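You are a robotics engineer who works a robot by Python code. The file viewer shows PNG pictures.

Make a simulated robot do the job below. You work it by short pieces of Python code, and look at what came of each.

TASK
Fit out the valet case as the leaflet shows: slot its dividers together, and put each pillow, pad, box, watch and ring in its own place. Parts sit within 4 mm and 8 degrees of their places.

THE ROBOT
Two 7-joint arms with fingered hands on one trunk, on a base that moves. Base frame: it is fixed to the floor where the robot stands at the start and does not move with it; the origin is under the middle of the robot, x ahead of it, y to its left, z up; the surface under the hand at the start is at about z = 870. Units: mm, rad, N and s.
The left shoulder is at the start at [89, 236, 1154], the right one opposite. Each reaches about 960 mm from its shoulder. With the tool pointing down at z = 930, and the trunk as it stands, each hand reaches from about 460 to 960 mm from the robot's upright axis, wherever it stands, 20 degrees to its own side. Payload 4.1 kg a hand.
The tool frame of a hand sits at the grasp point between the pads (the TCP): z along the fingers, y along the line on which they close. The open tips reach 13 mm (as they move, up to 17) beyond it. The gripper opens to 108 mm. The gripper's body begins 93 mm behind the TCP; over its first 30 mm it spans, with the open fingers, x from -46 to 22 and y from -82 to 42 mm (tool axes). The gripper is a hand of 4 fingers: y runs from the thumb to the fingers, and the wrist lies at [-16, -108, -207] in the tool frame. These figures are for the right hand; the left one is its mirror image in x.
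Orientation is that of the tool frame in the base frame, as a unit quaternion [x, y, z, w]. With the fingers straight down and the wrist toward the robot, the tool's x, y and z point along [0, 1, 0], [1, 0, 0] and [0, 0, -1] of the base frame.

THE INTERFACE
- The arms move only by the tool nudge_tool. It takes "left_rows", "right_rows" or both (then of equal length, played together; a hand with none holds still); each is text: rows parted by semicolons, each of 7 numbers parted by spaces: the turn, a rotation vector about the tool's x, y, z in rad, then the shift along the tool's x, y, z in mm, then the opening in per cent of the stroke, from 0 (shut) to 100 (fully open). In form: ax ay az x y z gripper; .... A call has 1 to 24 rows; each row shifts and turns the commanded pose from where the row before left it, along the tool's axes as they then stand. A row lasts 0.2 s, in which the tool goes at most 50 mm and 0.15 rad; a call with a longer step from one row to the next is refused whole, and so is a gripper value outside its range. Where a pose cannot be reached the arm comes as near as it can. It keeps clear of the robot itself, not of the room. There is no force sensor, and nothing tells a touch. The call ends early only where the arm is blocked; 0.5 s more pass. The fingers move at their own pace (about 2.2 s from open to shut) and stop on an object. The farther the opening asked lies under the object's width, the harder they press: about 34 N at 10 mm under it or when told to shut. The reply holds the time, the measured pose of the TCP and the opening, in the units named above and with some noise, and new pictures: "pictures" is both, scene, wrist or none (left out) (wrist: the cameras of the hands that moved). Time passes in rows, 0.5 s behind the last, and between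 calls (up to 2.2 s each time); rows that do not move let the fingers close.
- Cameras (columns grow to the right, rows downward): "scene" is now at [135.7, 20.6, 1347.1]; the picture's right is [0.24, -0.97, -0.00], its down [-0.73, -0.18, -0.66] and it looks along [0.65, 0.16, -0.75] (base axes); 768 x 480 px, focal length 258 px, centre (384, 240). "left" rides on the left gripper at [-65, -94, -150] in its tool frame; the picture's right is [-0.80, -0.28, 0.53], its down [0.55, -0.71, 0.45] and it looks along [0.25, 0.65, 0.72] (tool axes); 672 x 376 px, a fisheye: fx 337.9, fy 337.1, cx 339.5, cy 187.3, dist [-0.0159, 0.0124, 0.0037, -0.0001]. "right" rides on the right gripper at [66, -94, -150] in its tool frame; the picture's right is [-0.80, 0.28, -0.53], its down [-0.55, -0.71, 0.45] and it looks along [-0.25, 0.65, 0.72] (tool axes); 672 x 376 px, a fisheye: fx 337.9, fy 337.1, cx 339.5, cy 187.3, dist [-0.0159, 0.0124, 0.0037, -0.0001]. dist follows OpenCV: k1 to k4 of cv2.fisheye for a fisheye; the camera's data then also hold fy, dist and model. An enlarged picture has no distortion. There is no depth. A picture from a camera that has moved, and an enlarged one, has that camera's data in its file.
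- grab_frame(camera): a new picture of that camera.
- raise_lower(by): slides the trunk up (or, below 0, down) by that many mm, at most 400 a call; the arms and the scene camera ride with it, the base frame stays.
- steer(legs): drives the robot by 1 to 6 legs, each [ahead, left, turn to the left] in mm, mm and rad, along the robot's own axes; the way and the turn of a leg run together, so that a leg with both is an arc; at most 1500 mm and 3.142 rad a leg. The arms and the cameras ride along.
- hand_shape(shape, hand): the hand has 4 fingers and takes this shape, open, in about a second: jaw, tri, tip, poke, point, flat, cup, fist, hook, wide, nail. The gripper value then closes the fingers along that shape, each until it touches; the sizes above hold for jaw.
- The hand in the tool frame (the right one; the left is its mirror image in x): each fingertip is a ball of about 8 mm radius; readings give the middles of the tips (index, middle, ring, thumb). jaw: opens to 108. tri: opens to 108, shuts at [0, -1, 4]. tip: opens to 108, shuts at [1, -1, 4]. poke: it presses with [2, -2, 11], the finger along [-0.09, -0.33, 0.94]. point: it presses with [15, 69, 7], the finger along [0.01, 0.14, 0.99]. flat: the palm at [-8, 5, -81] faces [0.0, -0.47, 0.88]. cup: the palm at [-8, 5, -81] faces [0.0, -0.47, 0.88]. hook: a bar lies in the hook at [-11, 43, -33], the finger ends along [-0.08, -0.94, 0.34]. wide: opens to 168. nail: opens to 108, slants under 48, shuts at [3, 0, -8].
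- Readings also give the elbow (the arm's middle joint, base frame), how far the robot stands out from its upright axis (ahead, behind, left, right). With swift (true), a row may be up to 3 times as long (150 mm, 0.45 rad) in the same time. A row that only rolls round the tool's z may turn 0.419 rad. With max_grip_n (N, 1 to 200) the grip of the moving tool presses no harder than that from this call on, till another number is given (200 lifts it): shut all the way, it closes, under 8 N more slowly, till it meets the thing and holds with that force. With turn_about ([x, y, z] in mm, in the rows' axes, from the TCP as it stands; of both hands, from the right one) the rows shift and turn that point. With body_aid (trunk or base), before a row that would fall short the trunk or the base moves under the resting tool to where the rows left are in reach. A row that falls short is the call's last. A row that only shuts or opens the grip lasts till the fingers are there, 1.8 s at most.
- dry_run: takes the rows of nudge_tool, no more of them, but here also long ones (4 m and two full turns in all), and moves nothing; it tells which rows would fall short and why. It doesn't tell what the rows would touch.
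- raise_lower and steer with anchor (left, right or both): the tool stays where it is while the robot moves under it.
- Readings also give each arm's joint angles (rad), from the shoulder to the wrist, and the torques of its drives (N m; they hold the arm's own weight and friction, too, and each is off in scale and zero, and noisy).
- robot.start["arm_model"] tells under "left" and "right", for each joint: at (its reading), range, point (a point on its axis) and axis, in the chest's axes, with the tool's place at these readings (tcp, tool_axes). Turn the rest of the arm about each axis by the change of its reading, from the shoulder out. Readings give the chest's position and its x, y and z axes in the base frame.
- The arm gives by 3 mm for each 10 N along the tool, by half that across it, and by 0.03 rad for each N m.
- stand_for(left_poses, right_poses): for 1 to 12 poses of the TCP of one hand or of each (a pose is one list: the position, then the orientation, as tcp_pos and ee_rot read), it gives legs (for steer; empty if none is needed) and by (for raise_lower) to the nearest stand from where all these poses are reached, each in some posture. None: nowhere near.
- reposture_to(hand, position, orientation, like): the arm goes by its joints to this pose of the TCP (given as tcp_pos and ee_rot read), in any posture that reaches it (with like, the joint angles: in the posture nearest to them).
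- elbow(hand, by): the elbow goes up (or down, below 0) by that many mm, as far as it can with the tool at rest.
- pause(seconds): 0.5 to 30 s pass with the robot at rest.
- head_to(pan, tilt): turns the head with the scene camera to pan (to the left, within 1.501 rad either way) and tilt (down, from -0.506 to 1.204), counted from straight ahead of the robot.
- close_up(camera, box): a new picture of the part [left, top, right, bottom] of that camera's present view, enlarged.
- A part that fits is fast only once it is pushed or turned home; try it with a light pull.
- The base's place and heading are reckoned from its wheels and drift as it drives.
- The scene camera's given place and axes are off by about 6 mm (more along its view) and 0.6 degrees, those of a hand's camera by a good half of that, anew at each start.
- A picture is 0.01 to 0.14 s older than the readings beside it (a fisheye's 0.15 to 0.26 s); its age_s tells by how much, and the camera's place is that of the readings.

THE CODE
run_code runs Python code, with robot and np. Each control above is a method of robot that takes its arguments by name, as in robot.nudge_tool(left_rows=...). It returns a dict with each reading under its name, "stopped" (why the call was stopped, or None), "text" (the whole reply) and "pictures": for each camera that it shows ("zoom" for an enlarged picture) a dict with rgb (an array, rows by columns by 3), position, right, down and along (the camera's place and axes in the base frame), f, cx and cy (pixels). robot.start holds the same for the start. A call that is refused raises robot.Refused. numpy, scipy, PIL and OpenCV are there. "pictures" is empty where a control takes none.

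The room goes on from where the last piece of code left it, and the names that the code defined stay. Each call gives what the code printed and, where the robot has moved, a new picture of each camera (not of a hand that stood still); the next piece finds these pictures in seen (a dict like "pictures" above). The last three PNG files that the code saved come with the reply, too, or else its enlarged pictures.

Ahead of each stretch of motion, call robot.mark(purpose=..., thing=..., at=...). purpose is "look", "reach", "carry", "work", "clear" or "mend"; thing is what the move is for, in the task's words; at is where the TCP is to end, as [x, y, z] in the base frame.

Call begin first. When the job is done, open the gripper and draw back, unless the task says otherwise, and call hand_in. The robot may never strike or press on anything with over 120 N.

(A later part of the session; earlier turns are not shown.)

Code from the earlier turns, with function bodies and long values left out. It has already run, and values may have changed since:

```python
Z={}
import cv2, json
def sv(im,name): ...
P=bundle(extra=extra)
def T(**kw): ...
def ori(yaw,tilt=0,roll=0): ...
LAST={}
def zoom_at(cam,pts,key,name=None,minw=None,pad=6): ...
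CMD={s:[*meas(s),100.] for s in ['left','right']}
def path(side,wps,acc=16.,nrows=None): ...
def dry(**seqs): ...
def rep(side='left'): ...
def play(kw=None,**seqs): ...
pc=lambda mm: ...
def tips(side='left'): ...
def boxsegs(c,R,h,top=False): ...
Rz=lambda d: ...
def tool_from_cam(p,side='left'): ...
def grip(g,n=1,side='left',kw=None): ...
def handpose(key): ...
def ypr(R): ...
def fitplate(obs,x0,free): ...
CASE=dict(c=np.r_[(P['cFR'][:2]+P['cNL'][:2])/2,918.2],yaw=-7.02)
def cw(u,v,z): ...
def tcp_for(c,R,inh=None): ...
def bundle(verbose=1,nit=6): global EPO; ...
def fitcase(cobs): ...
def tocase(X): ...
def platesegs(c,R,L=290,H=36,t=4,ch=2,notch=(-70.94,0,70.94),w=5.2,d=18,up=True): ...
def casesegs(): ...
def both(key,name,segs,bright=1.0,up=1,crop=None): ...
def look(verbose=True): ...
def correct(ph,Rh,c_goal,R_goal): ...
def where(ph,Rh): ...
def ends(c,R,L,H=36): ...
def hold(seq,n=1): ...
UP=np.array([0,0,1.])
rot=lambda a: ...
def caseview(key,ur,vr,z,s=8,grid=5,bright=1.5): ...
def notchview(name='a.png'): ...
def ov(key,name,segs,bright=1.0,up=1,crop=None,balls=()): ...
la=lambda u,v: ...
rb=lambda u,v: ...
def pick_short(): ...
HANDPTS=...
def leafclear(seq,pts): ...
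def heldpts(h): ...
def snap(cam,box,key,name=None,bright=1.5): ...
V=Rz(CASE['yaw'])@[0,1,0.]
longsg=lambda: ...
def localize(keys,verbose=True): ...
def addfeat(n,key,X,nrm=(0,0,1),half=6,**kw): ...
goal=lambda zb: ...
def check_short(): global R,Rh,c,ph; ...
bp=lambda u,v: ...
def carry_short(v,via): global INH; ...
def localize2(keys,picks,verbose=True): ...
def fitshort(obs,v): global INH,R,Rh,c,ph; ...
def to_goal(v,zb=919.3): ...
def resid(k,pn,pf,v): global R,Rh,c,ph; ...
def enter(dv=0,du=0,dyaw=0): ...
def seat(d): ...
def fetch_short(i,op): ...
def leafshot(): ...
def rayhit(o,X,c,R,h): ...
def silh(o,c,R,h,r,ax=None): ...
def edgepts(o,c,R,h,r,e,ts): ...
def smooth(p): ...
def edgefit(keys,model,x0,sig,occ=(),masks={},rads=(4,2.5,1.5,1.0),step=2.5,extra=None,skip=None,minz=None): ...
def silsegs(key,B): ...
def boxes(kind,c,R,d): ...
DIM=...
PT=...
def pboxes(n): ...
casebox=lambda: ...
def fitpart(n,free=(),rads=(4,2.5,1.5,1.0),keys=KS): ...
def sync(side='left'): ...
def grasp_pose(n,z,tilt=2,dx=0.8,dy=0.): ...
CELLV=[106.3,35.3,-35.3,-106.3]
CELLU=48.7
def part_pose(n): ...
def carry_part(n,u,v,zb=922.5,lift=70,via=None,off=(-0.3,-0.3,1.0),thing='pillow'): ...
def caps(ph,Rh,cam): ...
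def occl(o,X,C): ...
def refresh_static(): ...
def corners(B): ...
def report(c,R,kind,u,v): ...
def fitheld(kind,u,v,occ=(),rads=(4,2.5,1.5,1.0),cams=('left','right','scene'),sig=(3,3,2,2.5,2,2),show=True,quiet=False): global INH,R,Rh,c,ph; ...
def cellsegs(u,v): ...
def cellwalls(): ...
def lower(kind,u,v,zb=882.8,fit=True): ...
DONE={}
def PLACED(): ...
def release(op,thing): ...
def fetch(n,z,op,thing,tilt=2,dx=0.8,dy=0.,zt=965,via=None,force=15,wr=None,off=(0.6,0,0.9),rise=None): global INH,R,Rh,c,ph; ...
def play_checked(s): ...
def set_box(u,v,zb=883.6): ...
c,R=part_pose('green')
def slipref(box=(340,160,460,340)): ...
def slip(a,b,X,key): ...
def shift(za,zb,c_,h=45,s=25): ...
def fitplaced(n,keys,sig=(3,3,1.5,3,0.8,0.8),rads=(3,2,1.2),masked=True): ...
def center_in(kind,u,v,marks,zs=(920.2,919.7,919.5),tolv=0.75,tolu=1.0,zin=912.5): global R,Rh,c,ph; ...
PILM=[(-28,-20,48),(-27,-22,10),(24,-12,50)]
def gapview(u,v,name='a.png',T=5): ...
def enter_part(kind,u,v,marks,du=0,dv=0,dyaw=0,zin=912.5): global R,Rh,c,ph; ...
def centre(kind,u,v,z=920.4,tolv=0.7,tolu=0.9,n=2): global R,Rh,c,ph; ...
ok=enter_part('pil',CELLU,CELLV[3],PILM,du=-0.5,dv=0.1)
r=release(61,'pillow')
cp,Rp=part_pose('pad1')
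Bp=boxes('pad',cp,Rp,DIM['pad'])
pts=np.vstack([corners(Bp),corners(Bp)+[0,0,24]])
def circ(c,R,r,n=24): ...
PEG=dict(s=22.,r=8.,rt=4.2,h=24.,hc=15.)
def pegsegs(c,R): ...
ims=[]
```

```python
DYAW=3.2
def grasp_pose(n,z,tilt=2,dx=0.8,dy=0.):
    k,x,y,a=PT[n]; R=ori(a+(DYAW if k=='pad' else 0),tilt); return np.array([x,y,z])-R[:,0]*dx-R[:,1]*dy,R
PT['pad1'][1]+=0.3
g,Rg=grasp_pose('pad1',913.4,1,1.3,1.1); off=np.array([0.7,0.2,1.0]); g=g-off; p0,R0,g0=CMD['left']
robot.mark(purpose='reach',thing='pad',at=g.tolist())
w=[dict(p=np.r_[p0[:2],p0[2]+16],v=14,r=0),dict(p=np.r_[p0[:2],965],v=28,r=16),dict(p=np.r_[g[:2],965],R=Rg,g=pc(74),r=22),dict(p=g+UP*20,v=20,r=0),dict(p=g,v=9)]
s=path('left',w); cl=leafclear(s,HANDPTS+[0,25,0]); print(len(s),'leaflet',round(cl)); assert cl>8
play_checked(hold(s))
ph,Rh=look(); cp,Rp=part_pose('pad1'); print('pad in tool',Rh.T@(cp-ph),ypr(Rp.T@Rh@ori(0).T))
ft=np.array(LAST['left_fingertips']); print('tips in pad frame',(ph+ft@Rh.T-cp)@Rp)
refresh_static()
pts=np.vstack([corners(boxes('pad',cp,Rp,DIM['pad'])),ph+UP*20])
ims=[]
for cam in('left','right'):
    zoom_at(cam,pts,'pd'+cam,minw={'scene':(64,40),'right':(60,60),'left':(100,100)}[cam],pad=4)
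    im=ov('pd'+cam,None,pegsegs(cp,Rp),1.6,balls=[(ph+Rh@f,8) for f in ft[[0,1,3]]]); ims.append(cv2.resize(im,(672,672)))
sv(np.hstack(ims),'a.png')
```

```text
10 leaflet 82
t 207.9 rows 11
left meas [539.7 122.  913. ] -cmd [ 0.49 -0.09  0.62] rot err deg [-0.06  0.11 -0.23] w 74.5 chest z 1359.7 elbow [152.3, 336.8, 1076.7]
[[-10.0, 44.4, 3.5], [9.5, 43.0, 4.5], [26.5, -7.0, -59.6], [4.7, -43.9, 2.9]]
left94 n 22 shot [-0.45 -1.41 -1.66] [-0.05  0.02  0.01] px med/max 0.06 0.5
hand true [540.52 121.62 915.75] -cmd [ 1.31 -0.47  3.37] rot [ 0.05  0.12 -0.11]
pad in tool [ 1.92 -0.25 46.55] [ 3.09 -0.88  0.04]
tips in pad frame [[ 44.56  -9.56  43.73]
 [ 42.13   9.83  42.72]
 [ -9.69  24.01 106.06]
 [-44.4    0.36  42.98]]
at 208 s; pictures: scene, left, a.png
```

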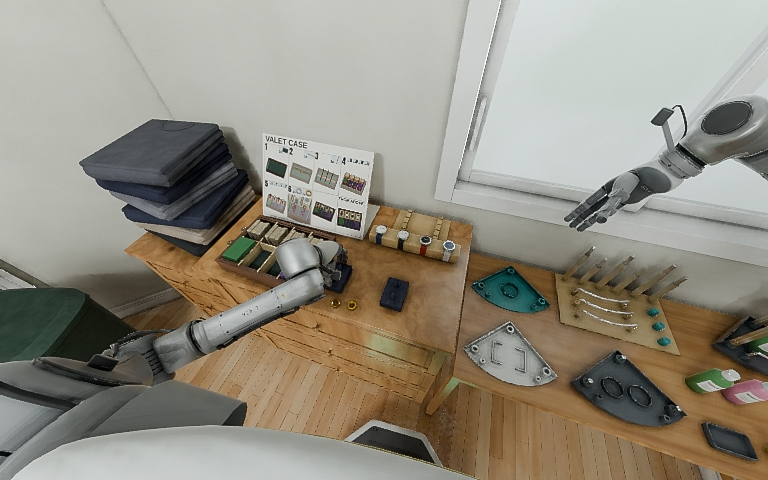

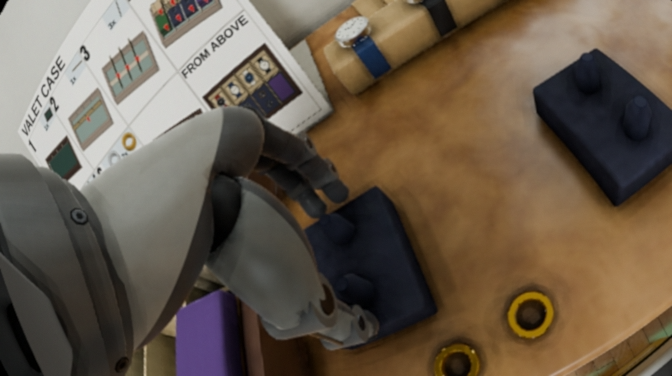

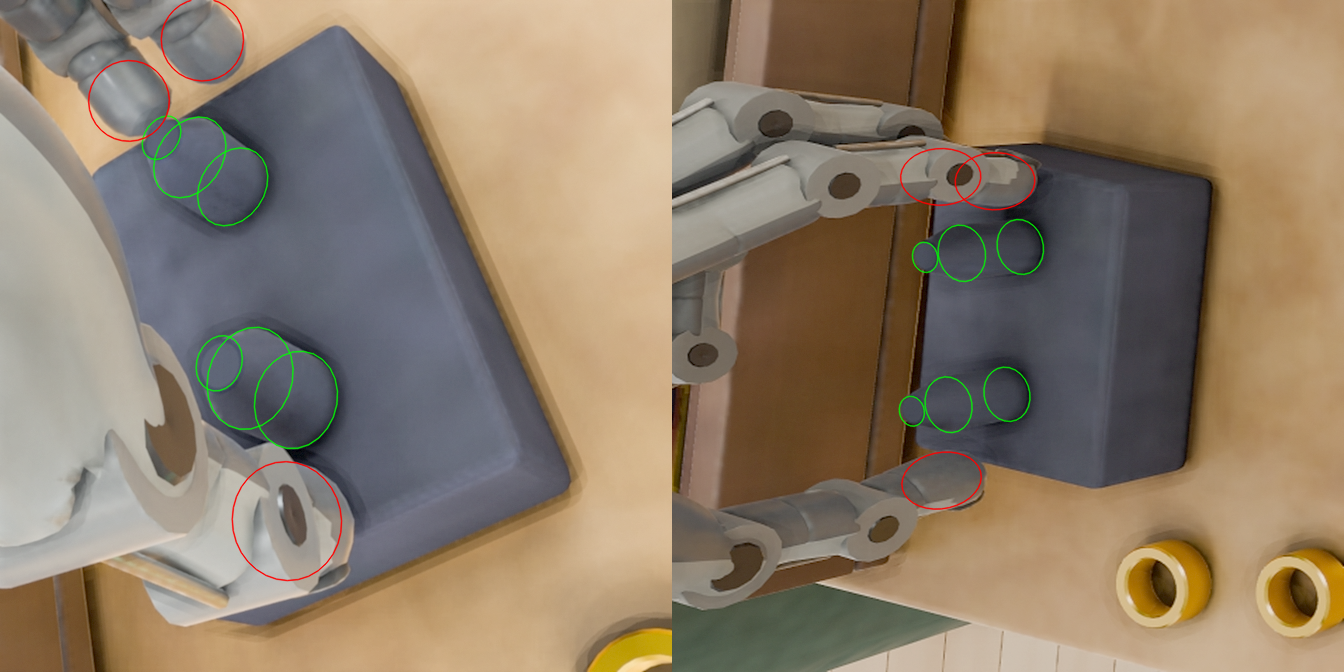

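```python
p0,R0,g0=CMD['left']; p1=p0+np.array([-1.1,0.5,-2.4])
play(left=[(p1,R0,pc(70)),(p1,R0,pc(67))])
r=grip(0,1,kw=dict(max_grip_n=15)); print(r['left_fingertips'])
ph,Rh=look(); c,R=part_pose('pad1'); INH=(Rh.T@(c-ph),Rh.T@R); print(INH[0])
fitheld('pad',-CELLU,CELLV[1],sig=(2,2,0.5,2.5,0.5,0.5))
ft=np.array(LAST['left_fingertips']); print('tips in pad frame',(ph+ft@Rh.T-c)@R, INH[0])
```

```text
t 209.2 rows 2
left meas [538.8 122.8 909.8] -cmd [ 0.69  0.21 -0.18] rot err deg [ 0.02  0.19 -0.23] w 67.5 chest z 1361.0 elbow [151.8, 338.5, 1073.4]
t 210.5 rows 1
left meas [539.2 122.3 913.5] -cmd [ 1.09 -0.29  3.52] rot err deg [ 0.02  0.19 -0.23] w 52.0 chest z 1361.0 elbow [149.6, 340.9, 1076.5]
[[-9.6, 33.5, 4.0], [10.8, 32.5, 4.3], [26.9, -8.1, -64.5], [2.7, -34.8, 3.6]]
left96 n 22 shot [ 0.29 -0.4   0.69] [ 0.02 -0.01 -0.03] px med/max 0.06 0.4
hand true [539.07 122.14 912.12] -cmd [ 0.96 -0.45  2.14] rot [ 0.05  0.29 -0.07]
[ 1.44  1.4  42.94]
left96 n 22 shot [ 0.27 -0.44  0.71] [ 0.02 -0.01 -0.04] px med/max 0.04 0.4
hand true [539.11 122.15 912.14] -cmd [ 1.   -0.43  2.16] rot [ 0.06  0.3  -0.07]
fit [ 0.13 -0.56  0.07  0.51 -0.36 -0.36] sd [0.12 0.12 0.15 0.2  0.39 0.36] inl 0.98 230
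offset from cell [  36.78 -256.2   869.29] yaw/pitch/roll [ 2.51 -0.38 -0.32]
corner z [869.16 868.8  869.77 869.41]
tips in pad frame [[ 32.18  -9.29  38.99]
 [ 30.25  11.05  38.82]
 [-11.42  24.79 107.49]
 [-36.61  -0.13  39.07]] [ 0.89  1.55 42.88]
at 210 s; pictures: scene, left, a.png
```

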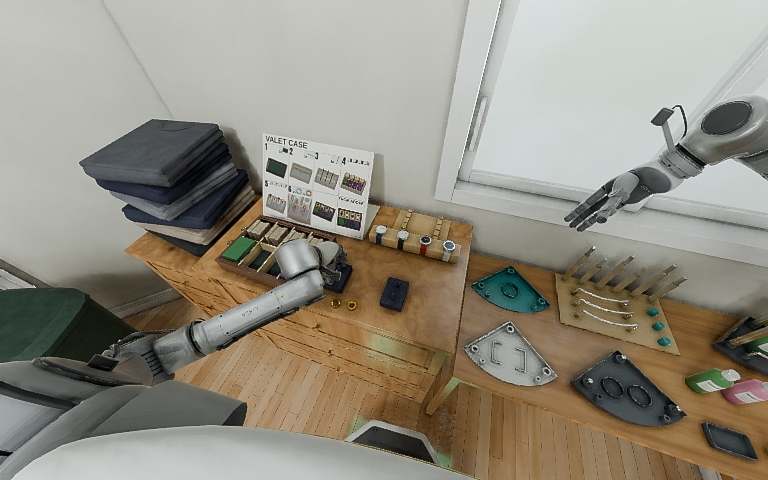

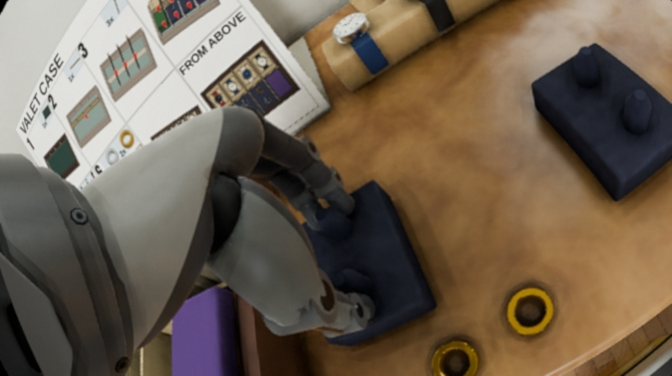

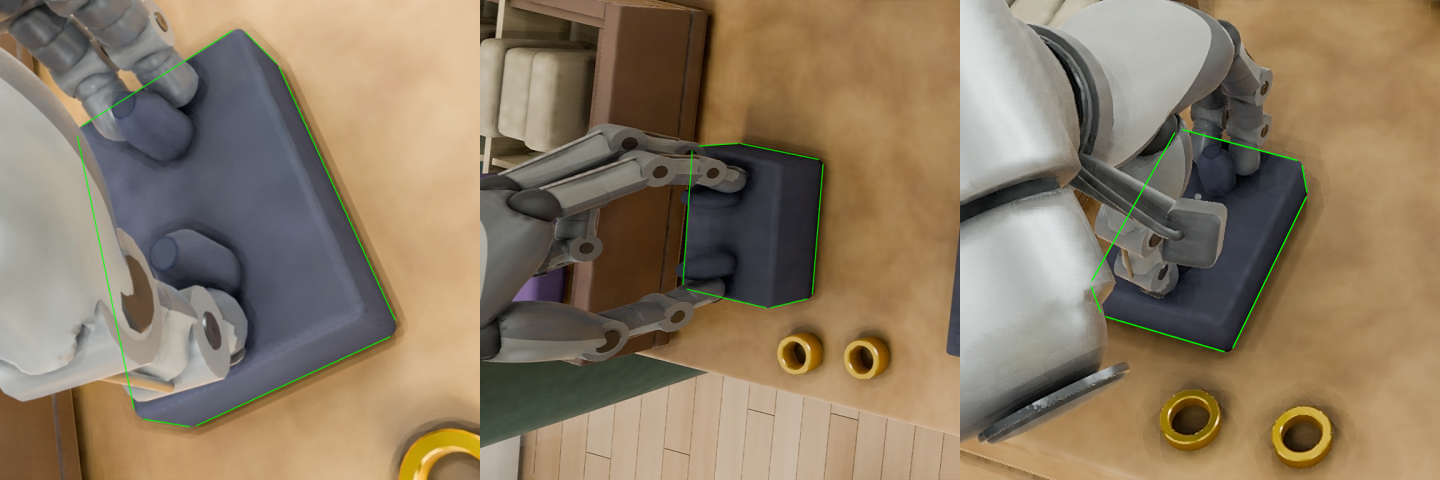

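```python
play_checked(carry_part('pad1',-CELLU,CELLV[1],zb=922.5,lift=76,off=(0.5,0.0,1.4),thing='pad'))
fitheld('pad',-CELLU,CELLV[1],occ=cellwalls()+PLACED())
print(INH[0])
```

```text
14 leaflet 136
t 214.0 rows 15
left meas [533.7 382.  964.2] -cmd [0.52 1.27 0.24] rot err deg [0.28 0.17 0.32] w 48.4 chest z 1359.1 elbow [85.2, 444.6, 1215.2]
[[-10.3, 31.6, 4.1], [10.1, 32.5, 3.5], [27.3, -5.1, -71.1], [3.2, -32.8, 3.0]]
left97 n 30 shot [-0.82 -0.35  1.04] [0.01 0.01 0.08] px med/max 0.13 7.0
hand true [533.96 381.65 966.26] -cmd [0.78 0.92 2.3 ] rot [0.17 0.25 0.36]
fit [ 0.64  0.06 -0.45  0.72 -0.61 -0.08] sd [0.13 0.12 0.14 0.22 0.34 0.3 ] inl 0.98 243
offset from cell [  0.59   1.2  922.95] yaw/pitch/roll [ 1.08 -0.35  0.12]
corner z [922.6  922.74 923.15 923.29]
[ 0.99  2.19 43.32]
at 214 s; pictures: scene, left, a.png
```

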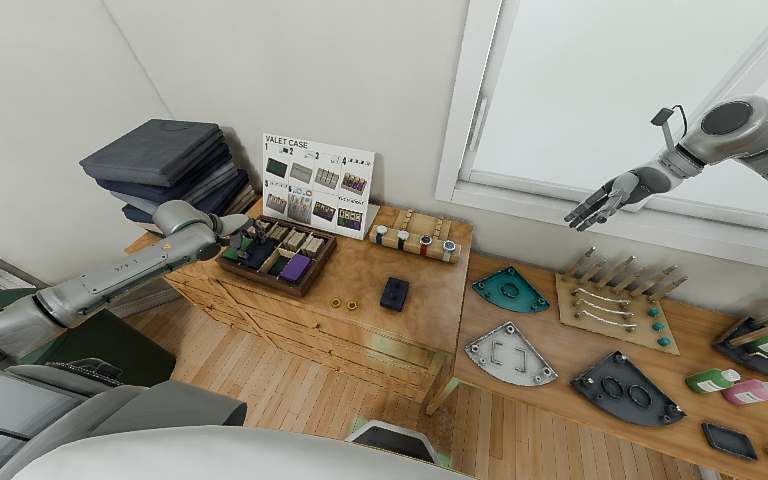

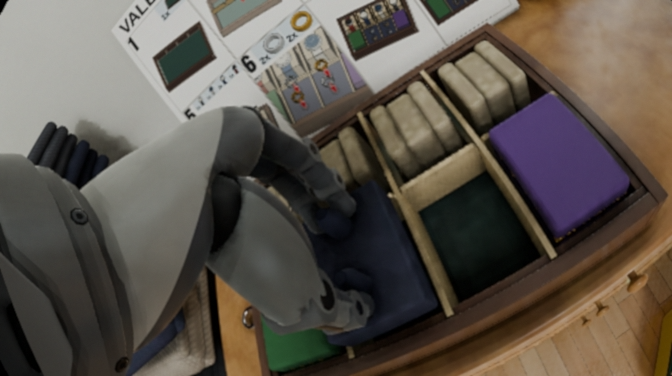

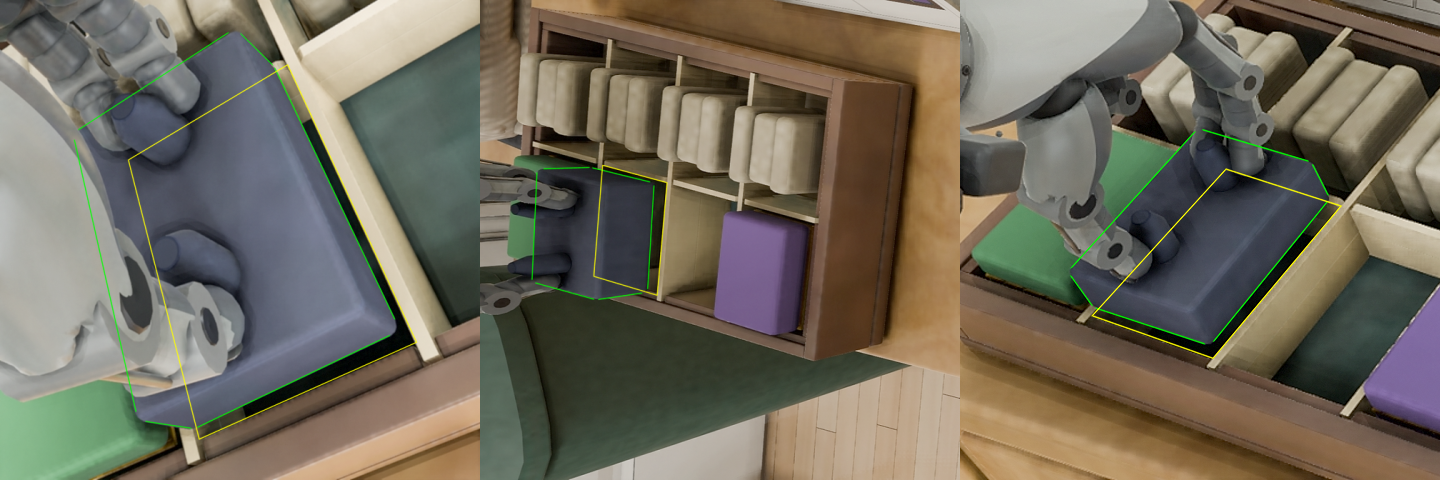

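```python
o=centre('pad',-CELLU,CELLV[1]+0.15,z=919.8,tolv=0.7,tolu=0.9)
gapview(-CELLU,CELLV[1],T=2.5)
```

```text
t 215.3 rows 4
left meas [533.5 382.1 962.8] -cmd [0.79 2.23 1.97] rot err deg [ 0.23  0.31 -0.05] w 48.3 chest z 1359.1 elbow [90.3, 451.0, 1221.2]
offset from cell [ -0.02  -0.38 919.57] yaw/pitch/roll [-0.37  0.3  -0.07]
corner z [919.84 919.77 919.37 919.29]
planes 919 921.4665415641729 camera [-145.88  -37.53 1117.96]
at 215 s; pictures: scene, a.png
```

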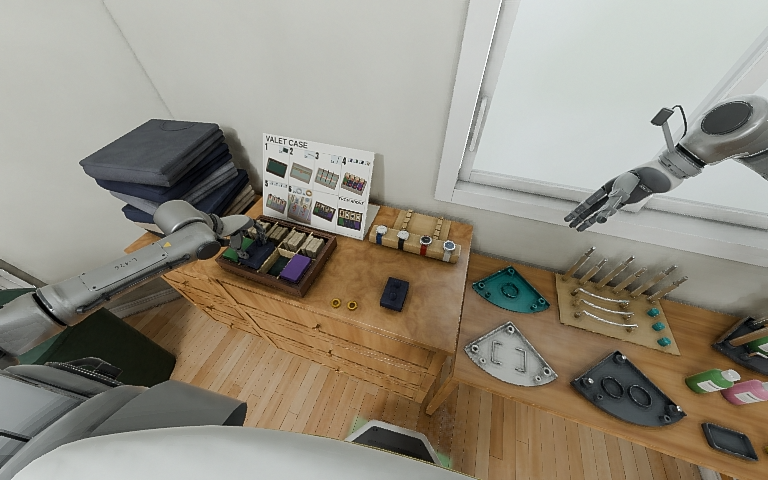

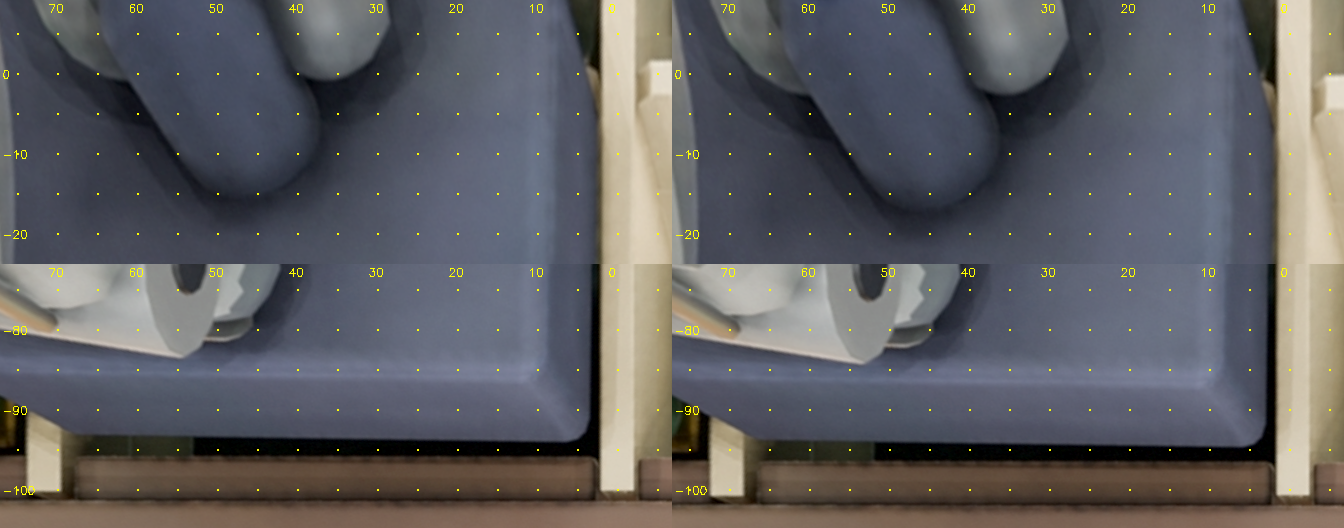

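```python
PADM=[(-22,0,48),(22,0,45),(-36,-22,28)]
ok=enter_part('pad',-CELLU,CELLV[1],PADM,du=0.2,dv=0.6,dyaw=0.3); print(ok)
if ok: lower('pad',-CELLU,CELLV[1],zb=883.6)
```

```text
t 216.8 rows 5
left meas [534.3 381.8 958.1] -cmd [1.32 1.36 4.34] rot err deg [-0.13 -0.32 -0.19] w 48.3 chest z 1359.7 elbow [84.9, 445.5, 1217.4]
offset from cell [  1.01   1.27 916.8 ] yaw/pitch/roll [-0.15 -0.51 -0.19]
corner z [916.5  916.28 917.31 917.1 ]
slip px [(0, 2, 0.96), (-1, 2, 0.89), (0, -1, 0.93)]
False
at 217 s; pictures: scene, left, b.png
```

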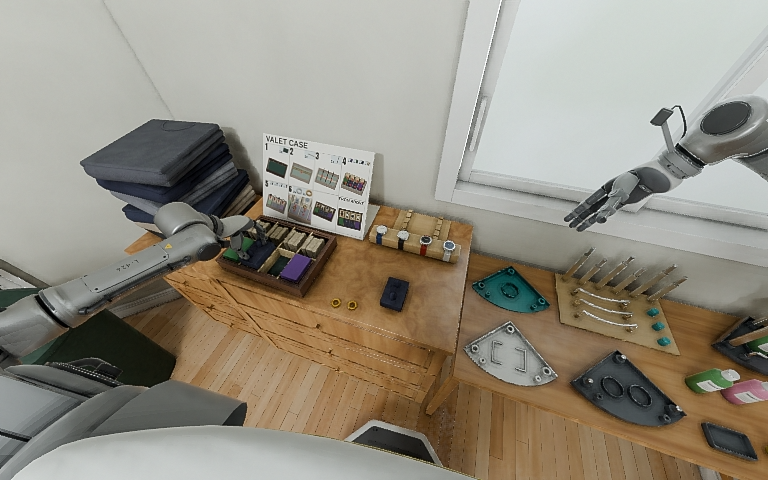

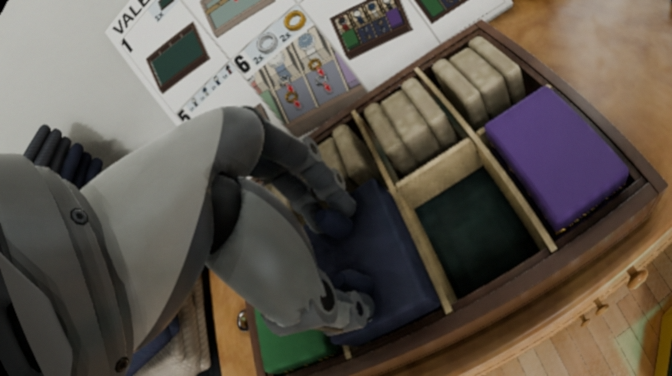

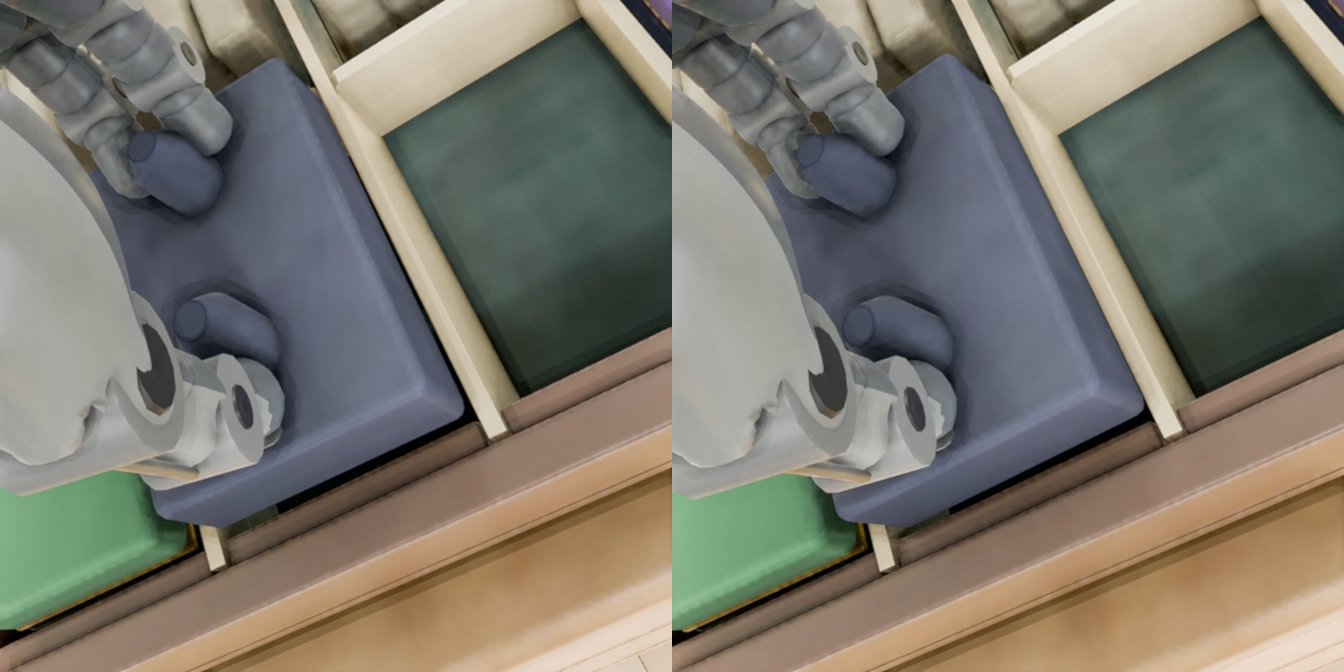

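```python
fitheld('pad',-CELLU,CELLV[1],occ=cellwalls()+PLACED(),sig=(2,2,2,2,3,3))
gapview(-CELLU,CELLV[1],name='b.png',T=2.5)
zoom_at('right',[cw(-CELLU+a,CELLV[1]+b,z) for a in(-50,50) for b in(-36,36) for z in(915,940)],'r1',minw=(60,60),pad=2); sv((255*(Z['r1']['rgb']/255.)**0.6).astype(np.uint8),'c.png')
```

```text
left99 n 30 shot [ 0.46  0.06 -0.56] [-0.02 -0.06 -0.1 ] px med/max 0.13 6.8
hand true [534.25 382.   960.16] -cmd [1.26 1.56 6.4 ] rot [-0.1  -0.23 -0.1 ]
fit [-1.11 -2.61 -0.17 -0.03  0.9  -2.94] sd [0.14 0.14 0.19 0.24 0.43 0.46] inl 0.92 179
offset from cell [  0.2   -1.45 916.68] yaw/pitch/roll [-0.15  0.03 -3.25]
corner z [918.54 914.86 918.49 914.82]
planes 919 918.5771830028917 camera [-147.36  -35.86 1114.07]
at 217 s; pictures: a.png, b.png, c.png
```

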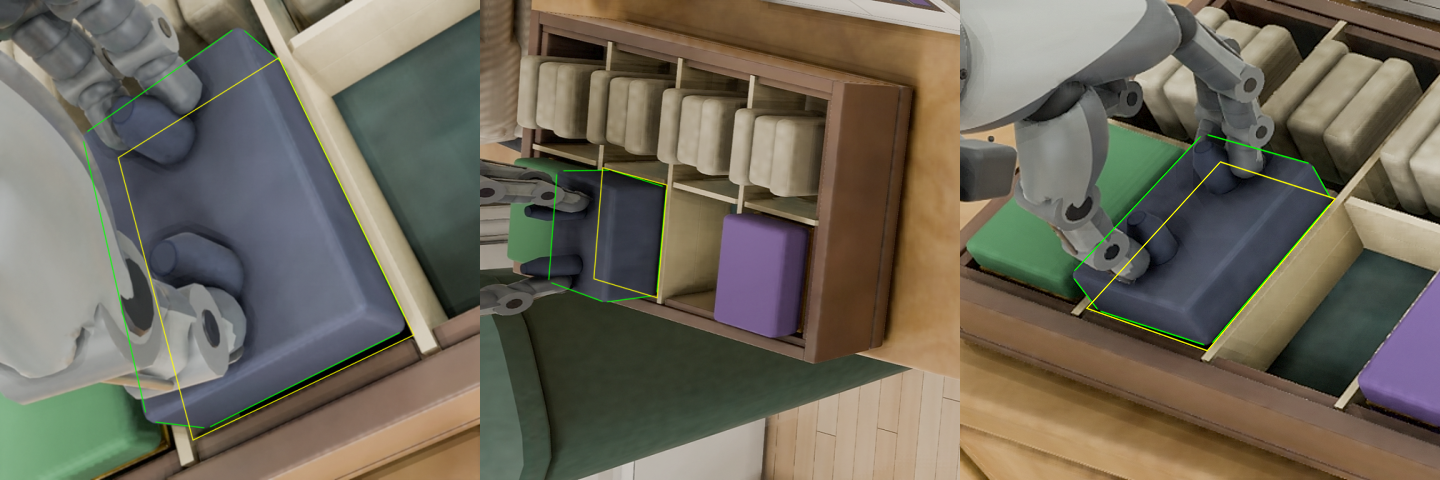

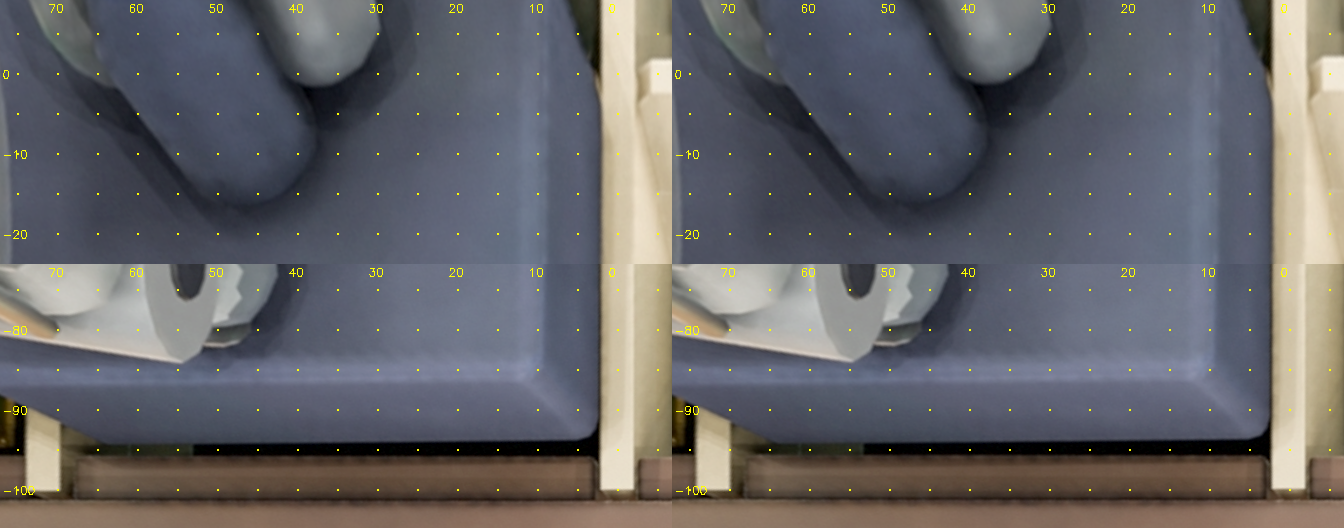

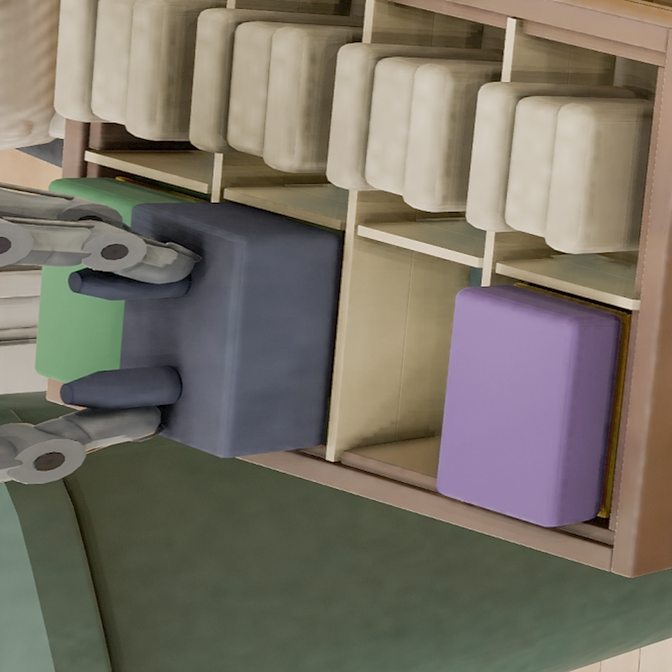

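```python
p0,R0,g0=CMD['left']; robot.mark(purpose='mend',thing='pad',at=(p0+UP*5+V*1.2).tolist())
play(left=hold([(p0+UP*3.5+V*0.3,R0,g0),(p0+UP*5+V*1.2,R0,g0)]))
fitheld('pad',-CELLU,CELLV[1],occ=cellwalls()+PLACED(),sig=(2,2,2,2,3,3))
gapview(-CELLU,CELLV[1],name='b.png',T=3)
```

```text
t 217.9 rows 3
left meas [532.8 382.1 960.4] -cmd [-0.33  0.47  1.64] rot err deg [ 0.06  0.16 -0.35] w 48.3 chest z 1360.1 elbow [86.8, 446.4, 1221.8]
left100 n 30 shot [ 0.1  -0.34  0.38] [0.03 0.01 0.06] px med/max 0.11 7.6
hand true [533.97 382.02 961.04] -cmd [0.84 0.39 2.28] rot [ 0.04  0.27 -0.2 ]
fit [ 0.46  0.42 -0.02  0.26 -0.28  2.15] sd [0.17 0.16 0.23 0.26 0.5  0.53] inl 0.84 208
offset from cell [ -0.07  -0.93 917.52] yaw/pitch/roll [ 0.03  0.53 -1.01]
corner z [918.51 917.37 917.67 916.53]
planes 919 919.921629243176 camera [-146.39  -35.91 1115.71]
at 218 s; pictures: scene, a.png, b.png
```

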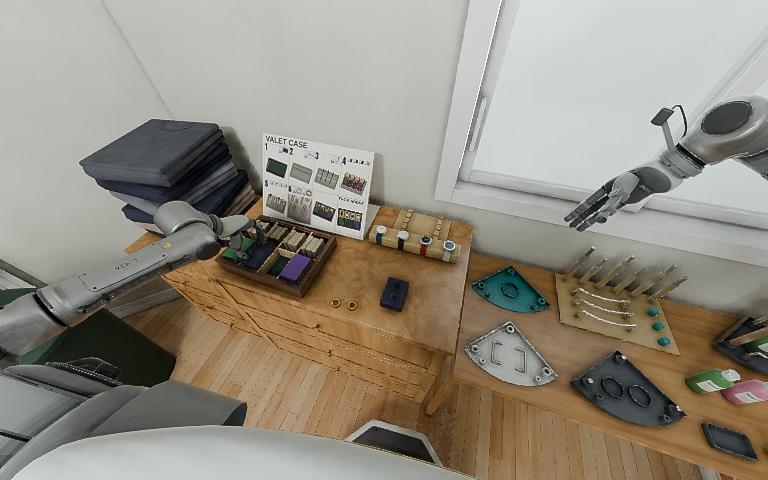

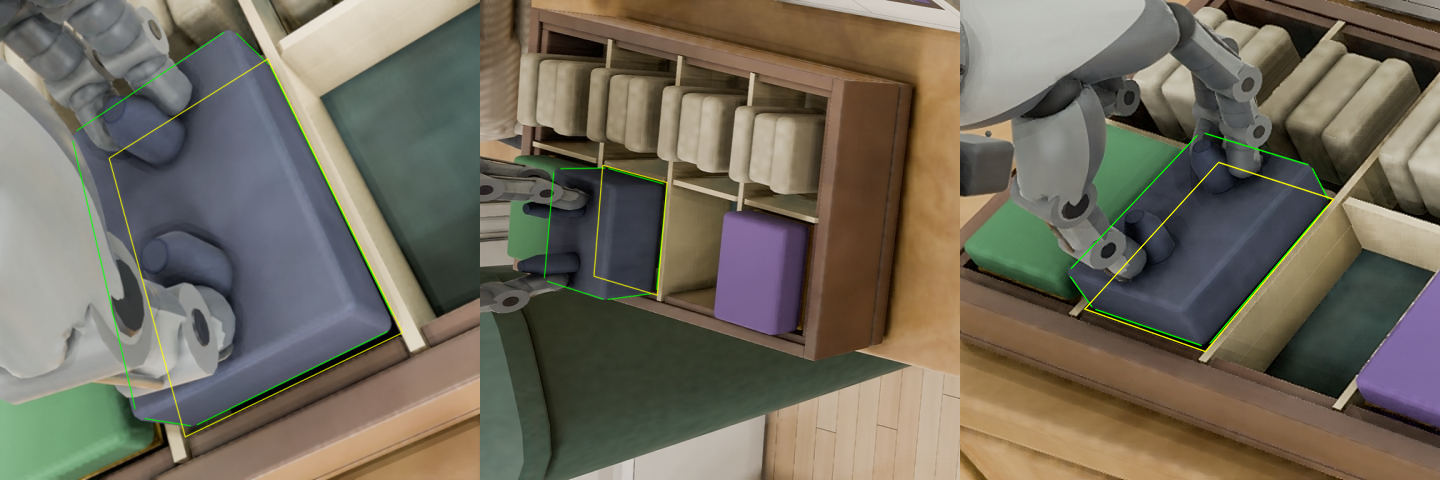

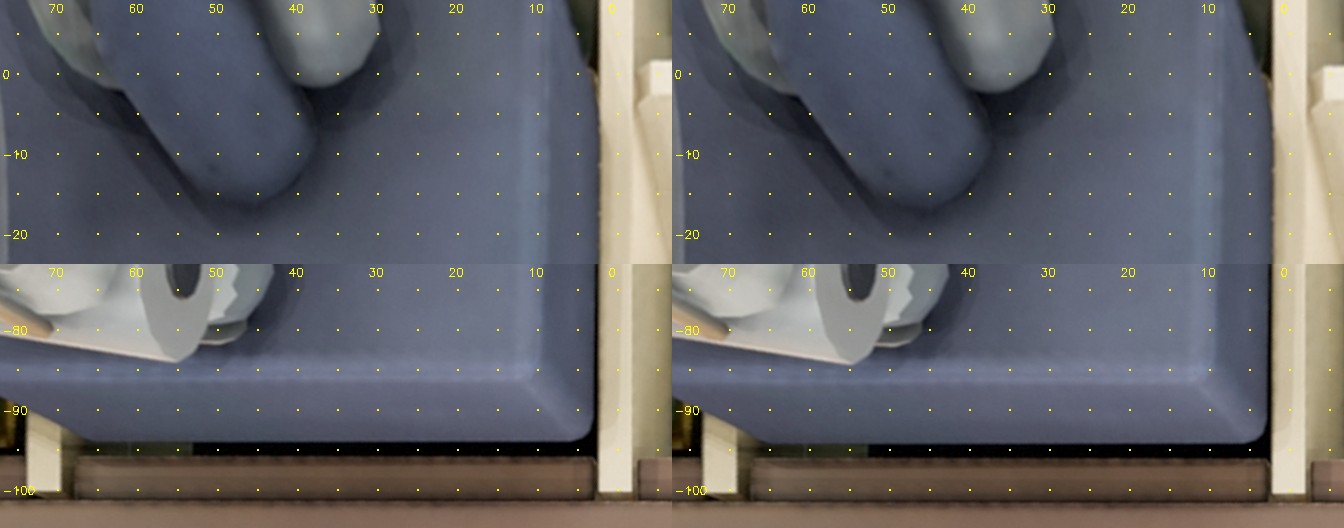

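```python
p0,R0,g0=CMD['left']; robot.mark(purpose='carry',thing='pad',at=(p0-UP*34+V*1.2).tolist())
play(left=[(p0+V*1.3+UP*0.3,R0,g0)])
ph,Rh=look(False); c,R=where(ph,Rh); report(c,R,'pad',-CELLU,CELLV[1])
ok=enter_part('pad',-CELLU,CELLV[1],PADM,du=0.0,dv=0.0,zin=912); print(ok)
if ok: lower('pad',-CELLU,CELLV[1],zb=883.6)
```

```text
t 218.6 rows 1
left meas [534.7 385.  959.6] -cmd [1.42 2.08 0.54] rot err deg [ 0.06  0.32 -0.35] w 48.3 chest z 1360.1 elbow [87.2, 447.5, 1221.1]
offset from cell [  0.11   1.44 917.63] yaw/pitch/roll [-0.03  0.62 -0.96]
corner z [918.67 917.58 917.69 916.6 ]
t 220.1 rows 5
left meas [534.6 383.4 953.2] -cmd [ 1.32  0.48 -0.22] rot err deg [ 0.06  0.32 -0.35] w 48.3 chest z 1360.1 elbow [87.4, 445.1, 1215.3]
offset from cell [  0.15   0.14 911.85] yaw/pitch/roll [ 0.14  0.7  -0.88]
corner z [912.91 911.91 911.79 910.79]
slip px [(0, 0, 1.0), (0, 0, 0.99), (0, 0, 0.96)]
True
t 221.8 rows 6
left meas [534.2 384.3 927.3] -cmd [0.92 1.38 2.13] rot err deg [ 0.06  0.32 -0.35] w 48.3 chest z 1360.1 elbow [88.3, 438.6, 1197.1]
fit [ 0.18  0.24  0.44 -0.16  0.28  0.06] sd [0.37 0.99 0.38 0.96 0.98 1.  ] inl 0.94 37
offset from cell [ -0.     1.28 883.6 ] yaw/pitch/roll [-0.14  0.94 -0.91]
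corner z [884.86 883.84 883.37 882.35]
at 222 s; pictures: scene, left, a.png
```

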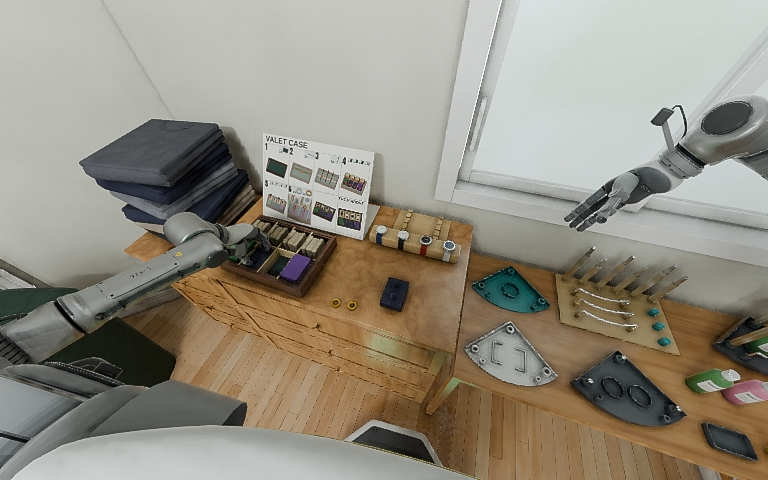

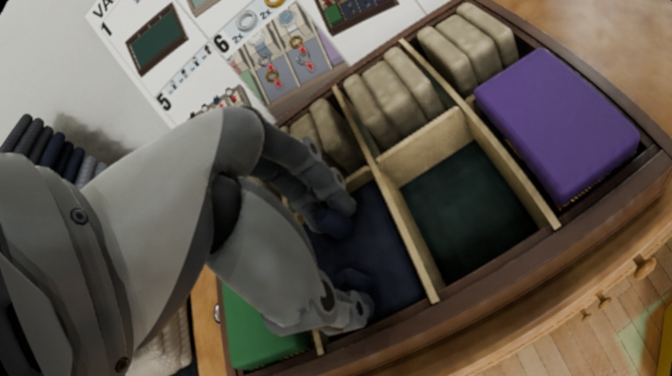

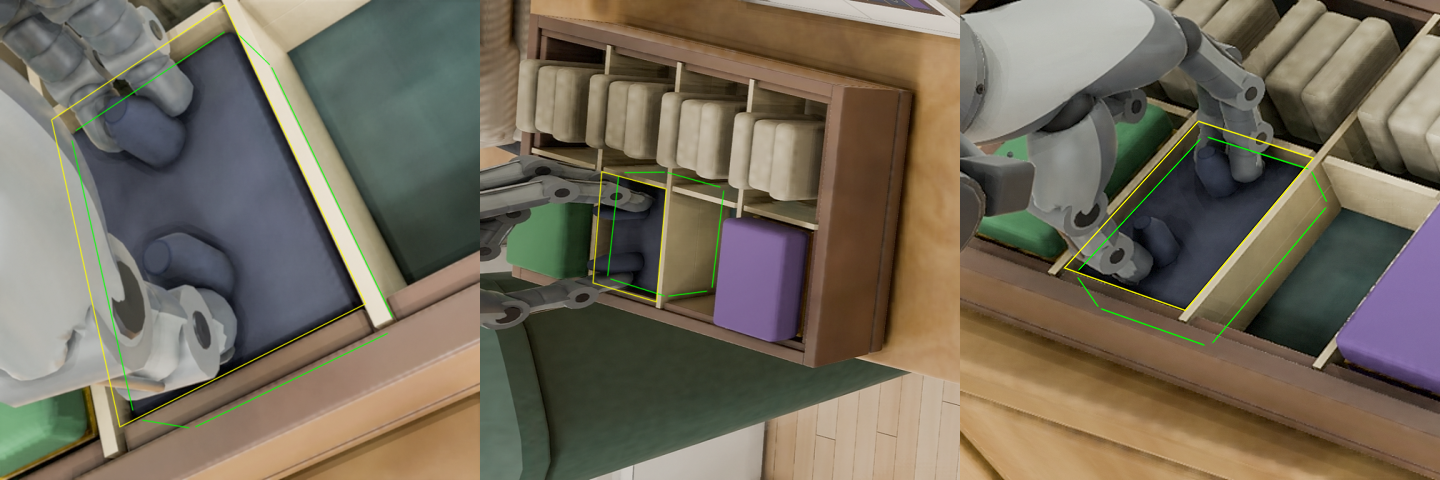

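```python
DONE['pad1']=('pad',cw(-CELLU,CELLV[1]+0.4,883),Rz(CASE['yaw']))
r=release(63,'pad'); print(r['left_fingertips'])
g,Rg=grasp_pose('pad2',912.8,1,1.3,1.3); off=np.array([1.0,-0.4,2.3]); g=g-off; p0,R0,g0=CMD['left']
robot.mark(purpose='reach',thing='pad',at=g.tolist())
w=[dict(p=np.r_[p0[:2],p0[2]+16],v=12,r=0),dict(p=np.r_[p0[:2],968],v=28,r=16),dict(p=np.r_[g[:2],965],R=Rg,g=pc(72),r=22),dict(p=g+UP*22,v=20,r=0),dict(p=g,v=9)]
s=path('left',w); cl=leafclear(s,HANDPTS+[0,25,0]); print(len(s),'leaflet',round(cl)); assert cl>8
play_checked(hold(s))
ph,Rh=look(); c,R=part_pose('pad2'); INH=(Rh.T@(c-ph),Rh.T@R)
fitheld('pad',-CELLU,CELLV[2],sig=(2,2,0.3,2.5,0.3,0.3),quiet=True)
ft=np.array(LAST['left_fingertips']); print('tips in pad frame',(ph+ft@Rh.T-c)@R, INH[0])
```

```text
t 223.2 rows 1
left meas [534.5 384.3 927.7] -cmd [1.22 1.38 2.53] rot err deg [ 0.06  0.32 -0.35] w 62.7 chest z 1360.1 elbow [88.3, 438.6, 1197.1]
[[-9.4, 39.4, 3.8], [8.8, 37.9, 3.9], [27.3, -8.1, -61.0], [4.1, -38.1, 2.9]]
18 leaflet 161
t 227.8 rows 19
left meas [520.4 -65.  912.5] -cmd [-0.65  0.18  2.02] rot err deg [ 0.35  0.35 -0.3 ] w 70.8 chest z 1360.5 elbow [210.7, 212.0, 1020.0]
[[-9.5, 43.0, 4.3], [9.0, 42.6, 4.0], [26.0, -8.0, -60.0], [4.9, -42.1, 3.5]]
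left105 n 12 shot [ 0.91 -0.91 -1.11] [-0.05  0.02  0.01] px med/max 0.09 0.2
hand true [521.37 -66.31 912.42] -cmd [ 0.32 -1.13  1.94] rot [ 0.27  0.48 -0.16]
fit [-0.08 -0.41  0.11 -0.11  0.76  0.02] sd [0.17 0.22 0.21 0.37 0.57 0.27] inl 0.79 160
offset from cell [  41.52 -374.18  869.36] yaw/pitch/roll [ 1.81  0.78 -0.05]
corner z [870.   869.95 868.77 868.72]
tips in pad frame [[ 41.17  -8.88  39.7 ]
 [ 39.75   9.57  40.08]
 [-13.1   23.41 103.  ]
 [-44.59   0.83  38.67]] [ 1.45  1.5  43.13]
at 228 s; pictures: scene, left, a.png
```

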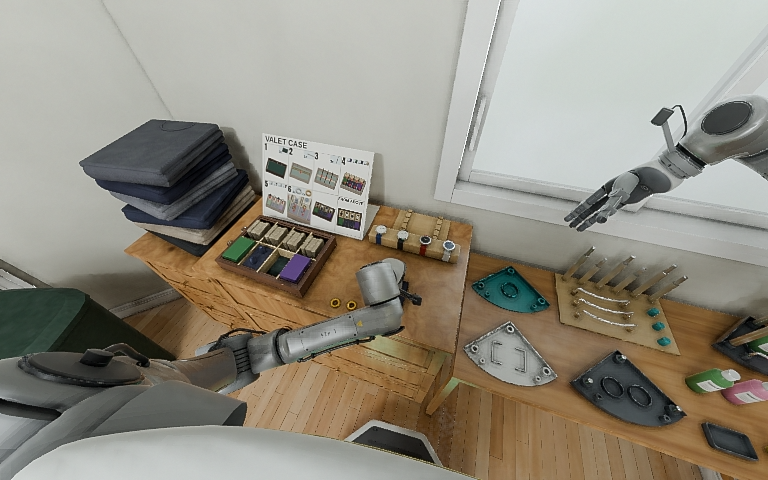

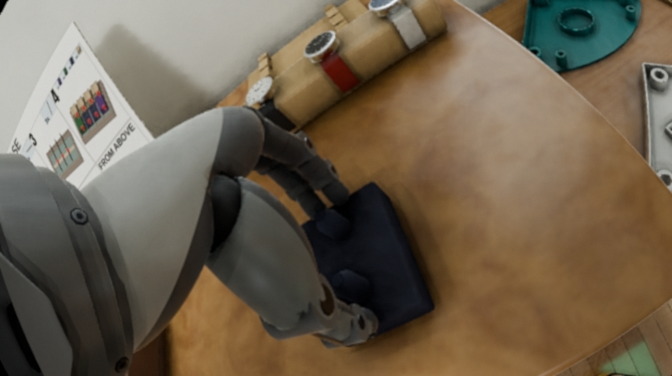

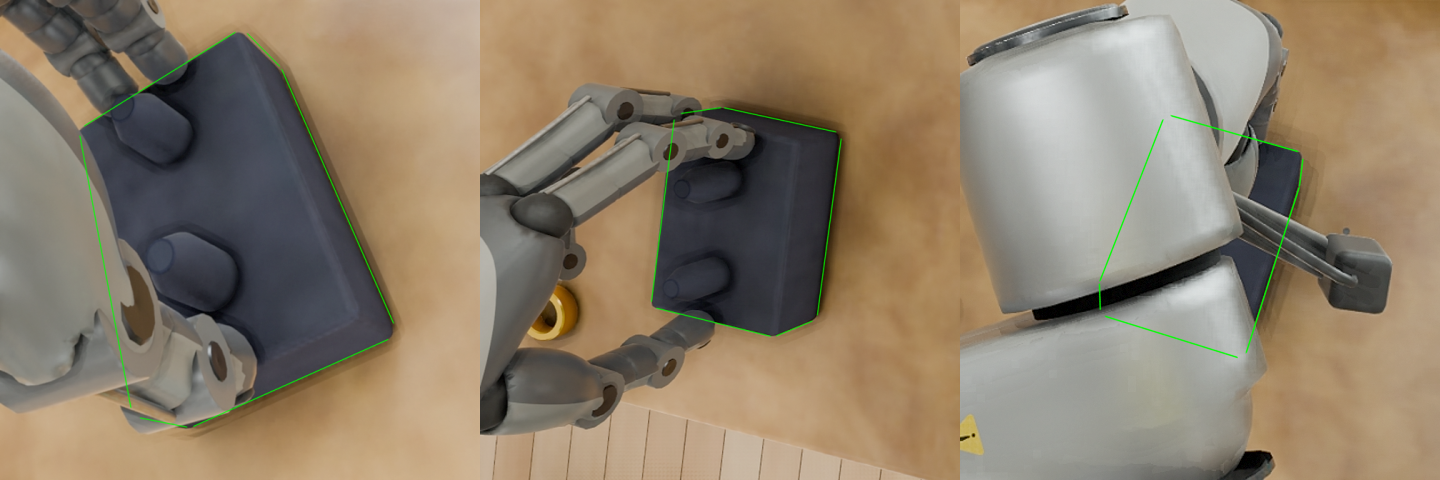

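```python
print([ (n,P[n].round(1)) for n in P if n[0]=='w'])
for n in('wred','wwhite'): zoom_at('left',[P[n]+[a,b,z] for a in(-35,35) for b in(-25,25) for z in(-45,3)],'L105'+n,minw=(80,80),pad=2)
for n in('wblue','wblack','wred','wwhite'):
    zoom_at('right',[P[n]+[a,b,z] for a in(-35,35) for b in(-25,25) for z in(-45,3)],'R105'+n,minw=(62,62),pad=2)
    zoom_at('scene',[P[n]+[a,b,z] for a in(-35,35) for b in(-25,25) for z in(-45,3)],'S105'+n,minw=(48,40),pad=2)
r=grip(0,1,kw=dict(max_grip_n=15)); print(r['left_fingertips']); assert 46<r['left_grip_width']<58
INH=(np.array([1.0,2.1,43.2]),INH[1])
play_checked(carry_part('pad2',-CELLU,CELLV[2]+0.3,zb=921.8,lift=76,off=(0.8,0.8,2.0),thing='pad'))
fitheld('pad',-CELLU,CELLV[2],occ=cellwalls()+PLACED())
print(INH[0])
```

```text
[('wblue', array([735.4,  30. , 924.1])), ('wblack', array([729.5, -47.3, 924.1])), ('wred', array([ 722.5, -125.1,  924. ])), ('wwhite', array([ 716.8, -203.5,  924. ])), ('win', array([ 906.2, -129.4,  951.1])), ('win2', array([ 900.2, -190.1,  951.6]))]
t 229.1 rows 1
left meas [520.5 -65.1 912.5] -cmd [-0.55  0.08  2.02] rot err deg [ 0.35  0.35 -0.3 ] w 51.8 chest z 1360.5 elbow [210.7, 212.0, 1020.0]
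[[-10.2, 33.3, 4.1], [10.1, 33.6, 4.5], [27.9, -7.4, -63.2], [3.1, -34.4, 2.1]]
17 leaflet 183
t 234.0 rows 18
left meas [522.4 310.7 963.5] -cmd [-0.76  0.51  0.56] rot err deg [ 0.2   0.07 -0.11] w 48.2 chest z 1360.5 elbow [80.0, 424.2, 1166.0]
[[-10.1, 33.0, 3.9], [9.8, 31.6, 4.0], [27.3, -4.2, -71.6], [2.8, -32.6, 2.9]]
left107 n 29 shot [ 0.57 -0.47  0.4 ] [-0.02 -0.08  0.02] px med/max 0.04 6.7
hand true [524.11 311.08 964.02] -cmd [0.95 0.88 1.08] rot [ 0.08  0.21 -0.02]
fit [-0.51 -1.45 -0.45  0.48 -0.62 -0.18] sd [0.15 0.18 0.18 0.29 0.47 0.48] inl 0.86 186
offset from cell [ -0.37  -1.05 920.42] yaw/pitch/roll [ 0.46 -0.42 -0.05]
corner z [920.12 920.06 920.78 920.72]
[-0.48  1.67 43.64]
at 234 s; pictures: scene, left, a.png
```

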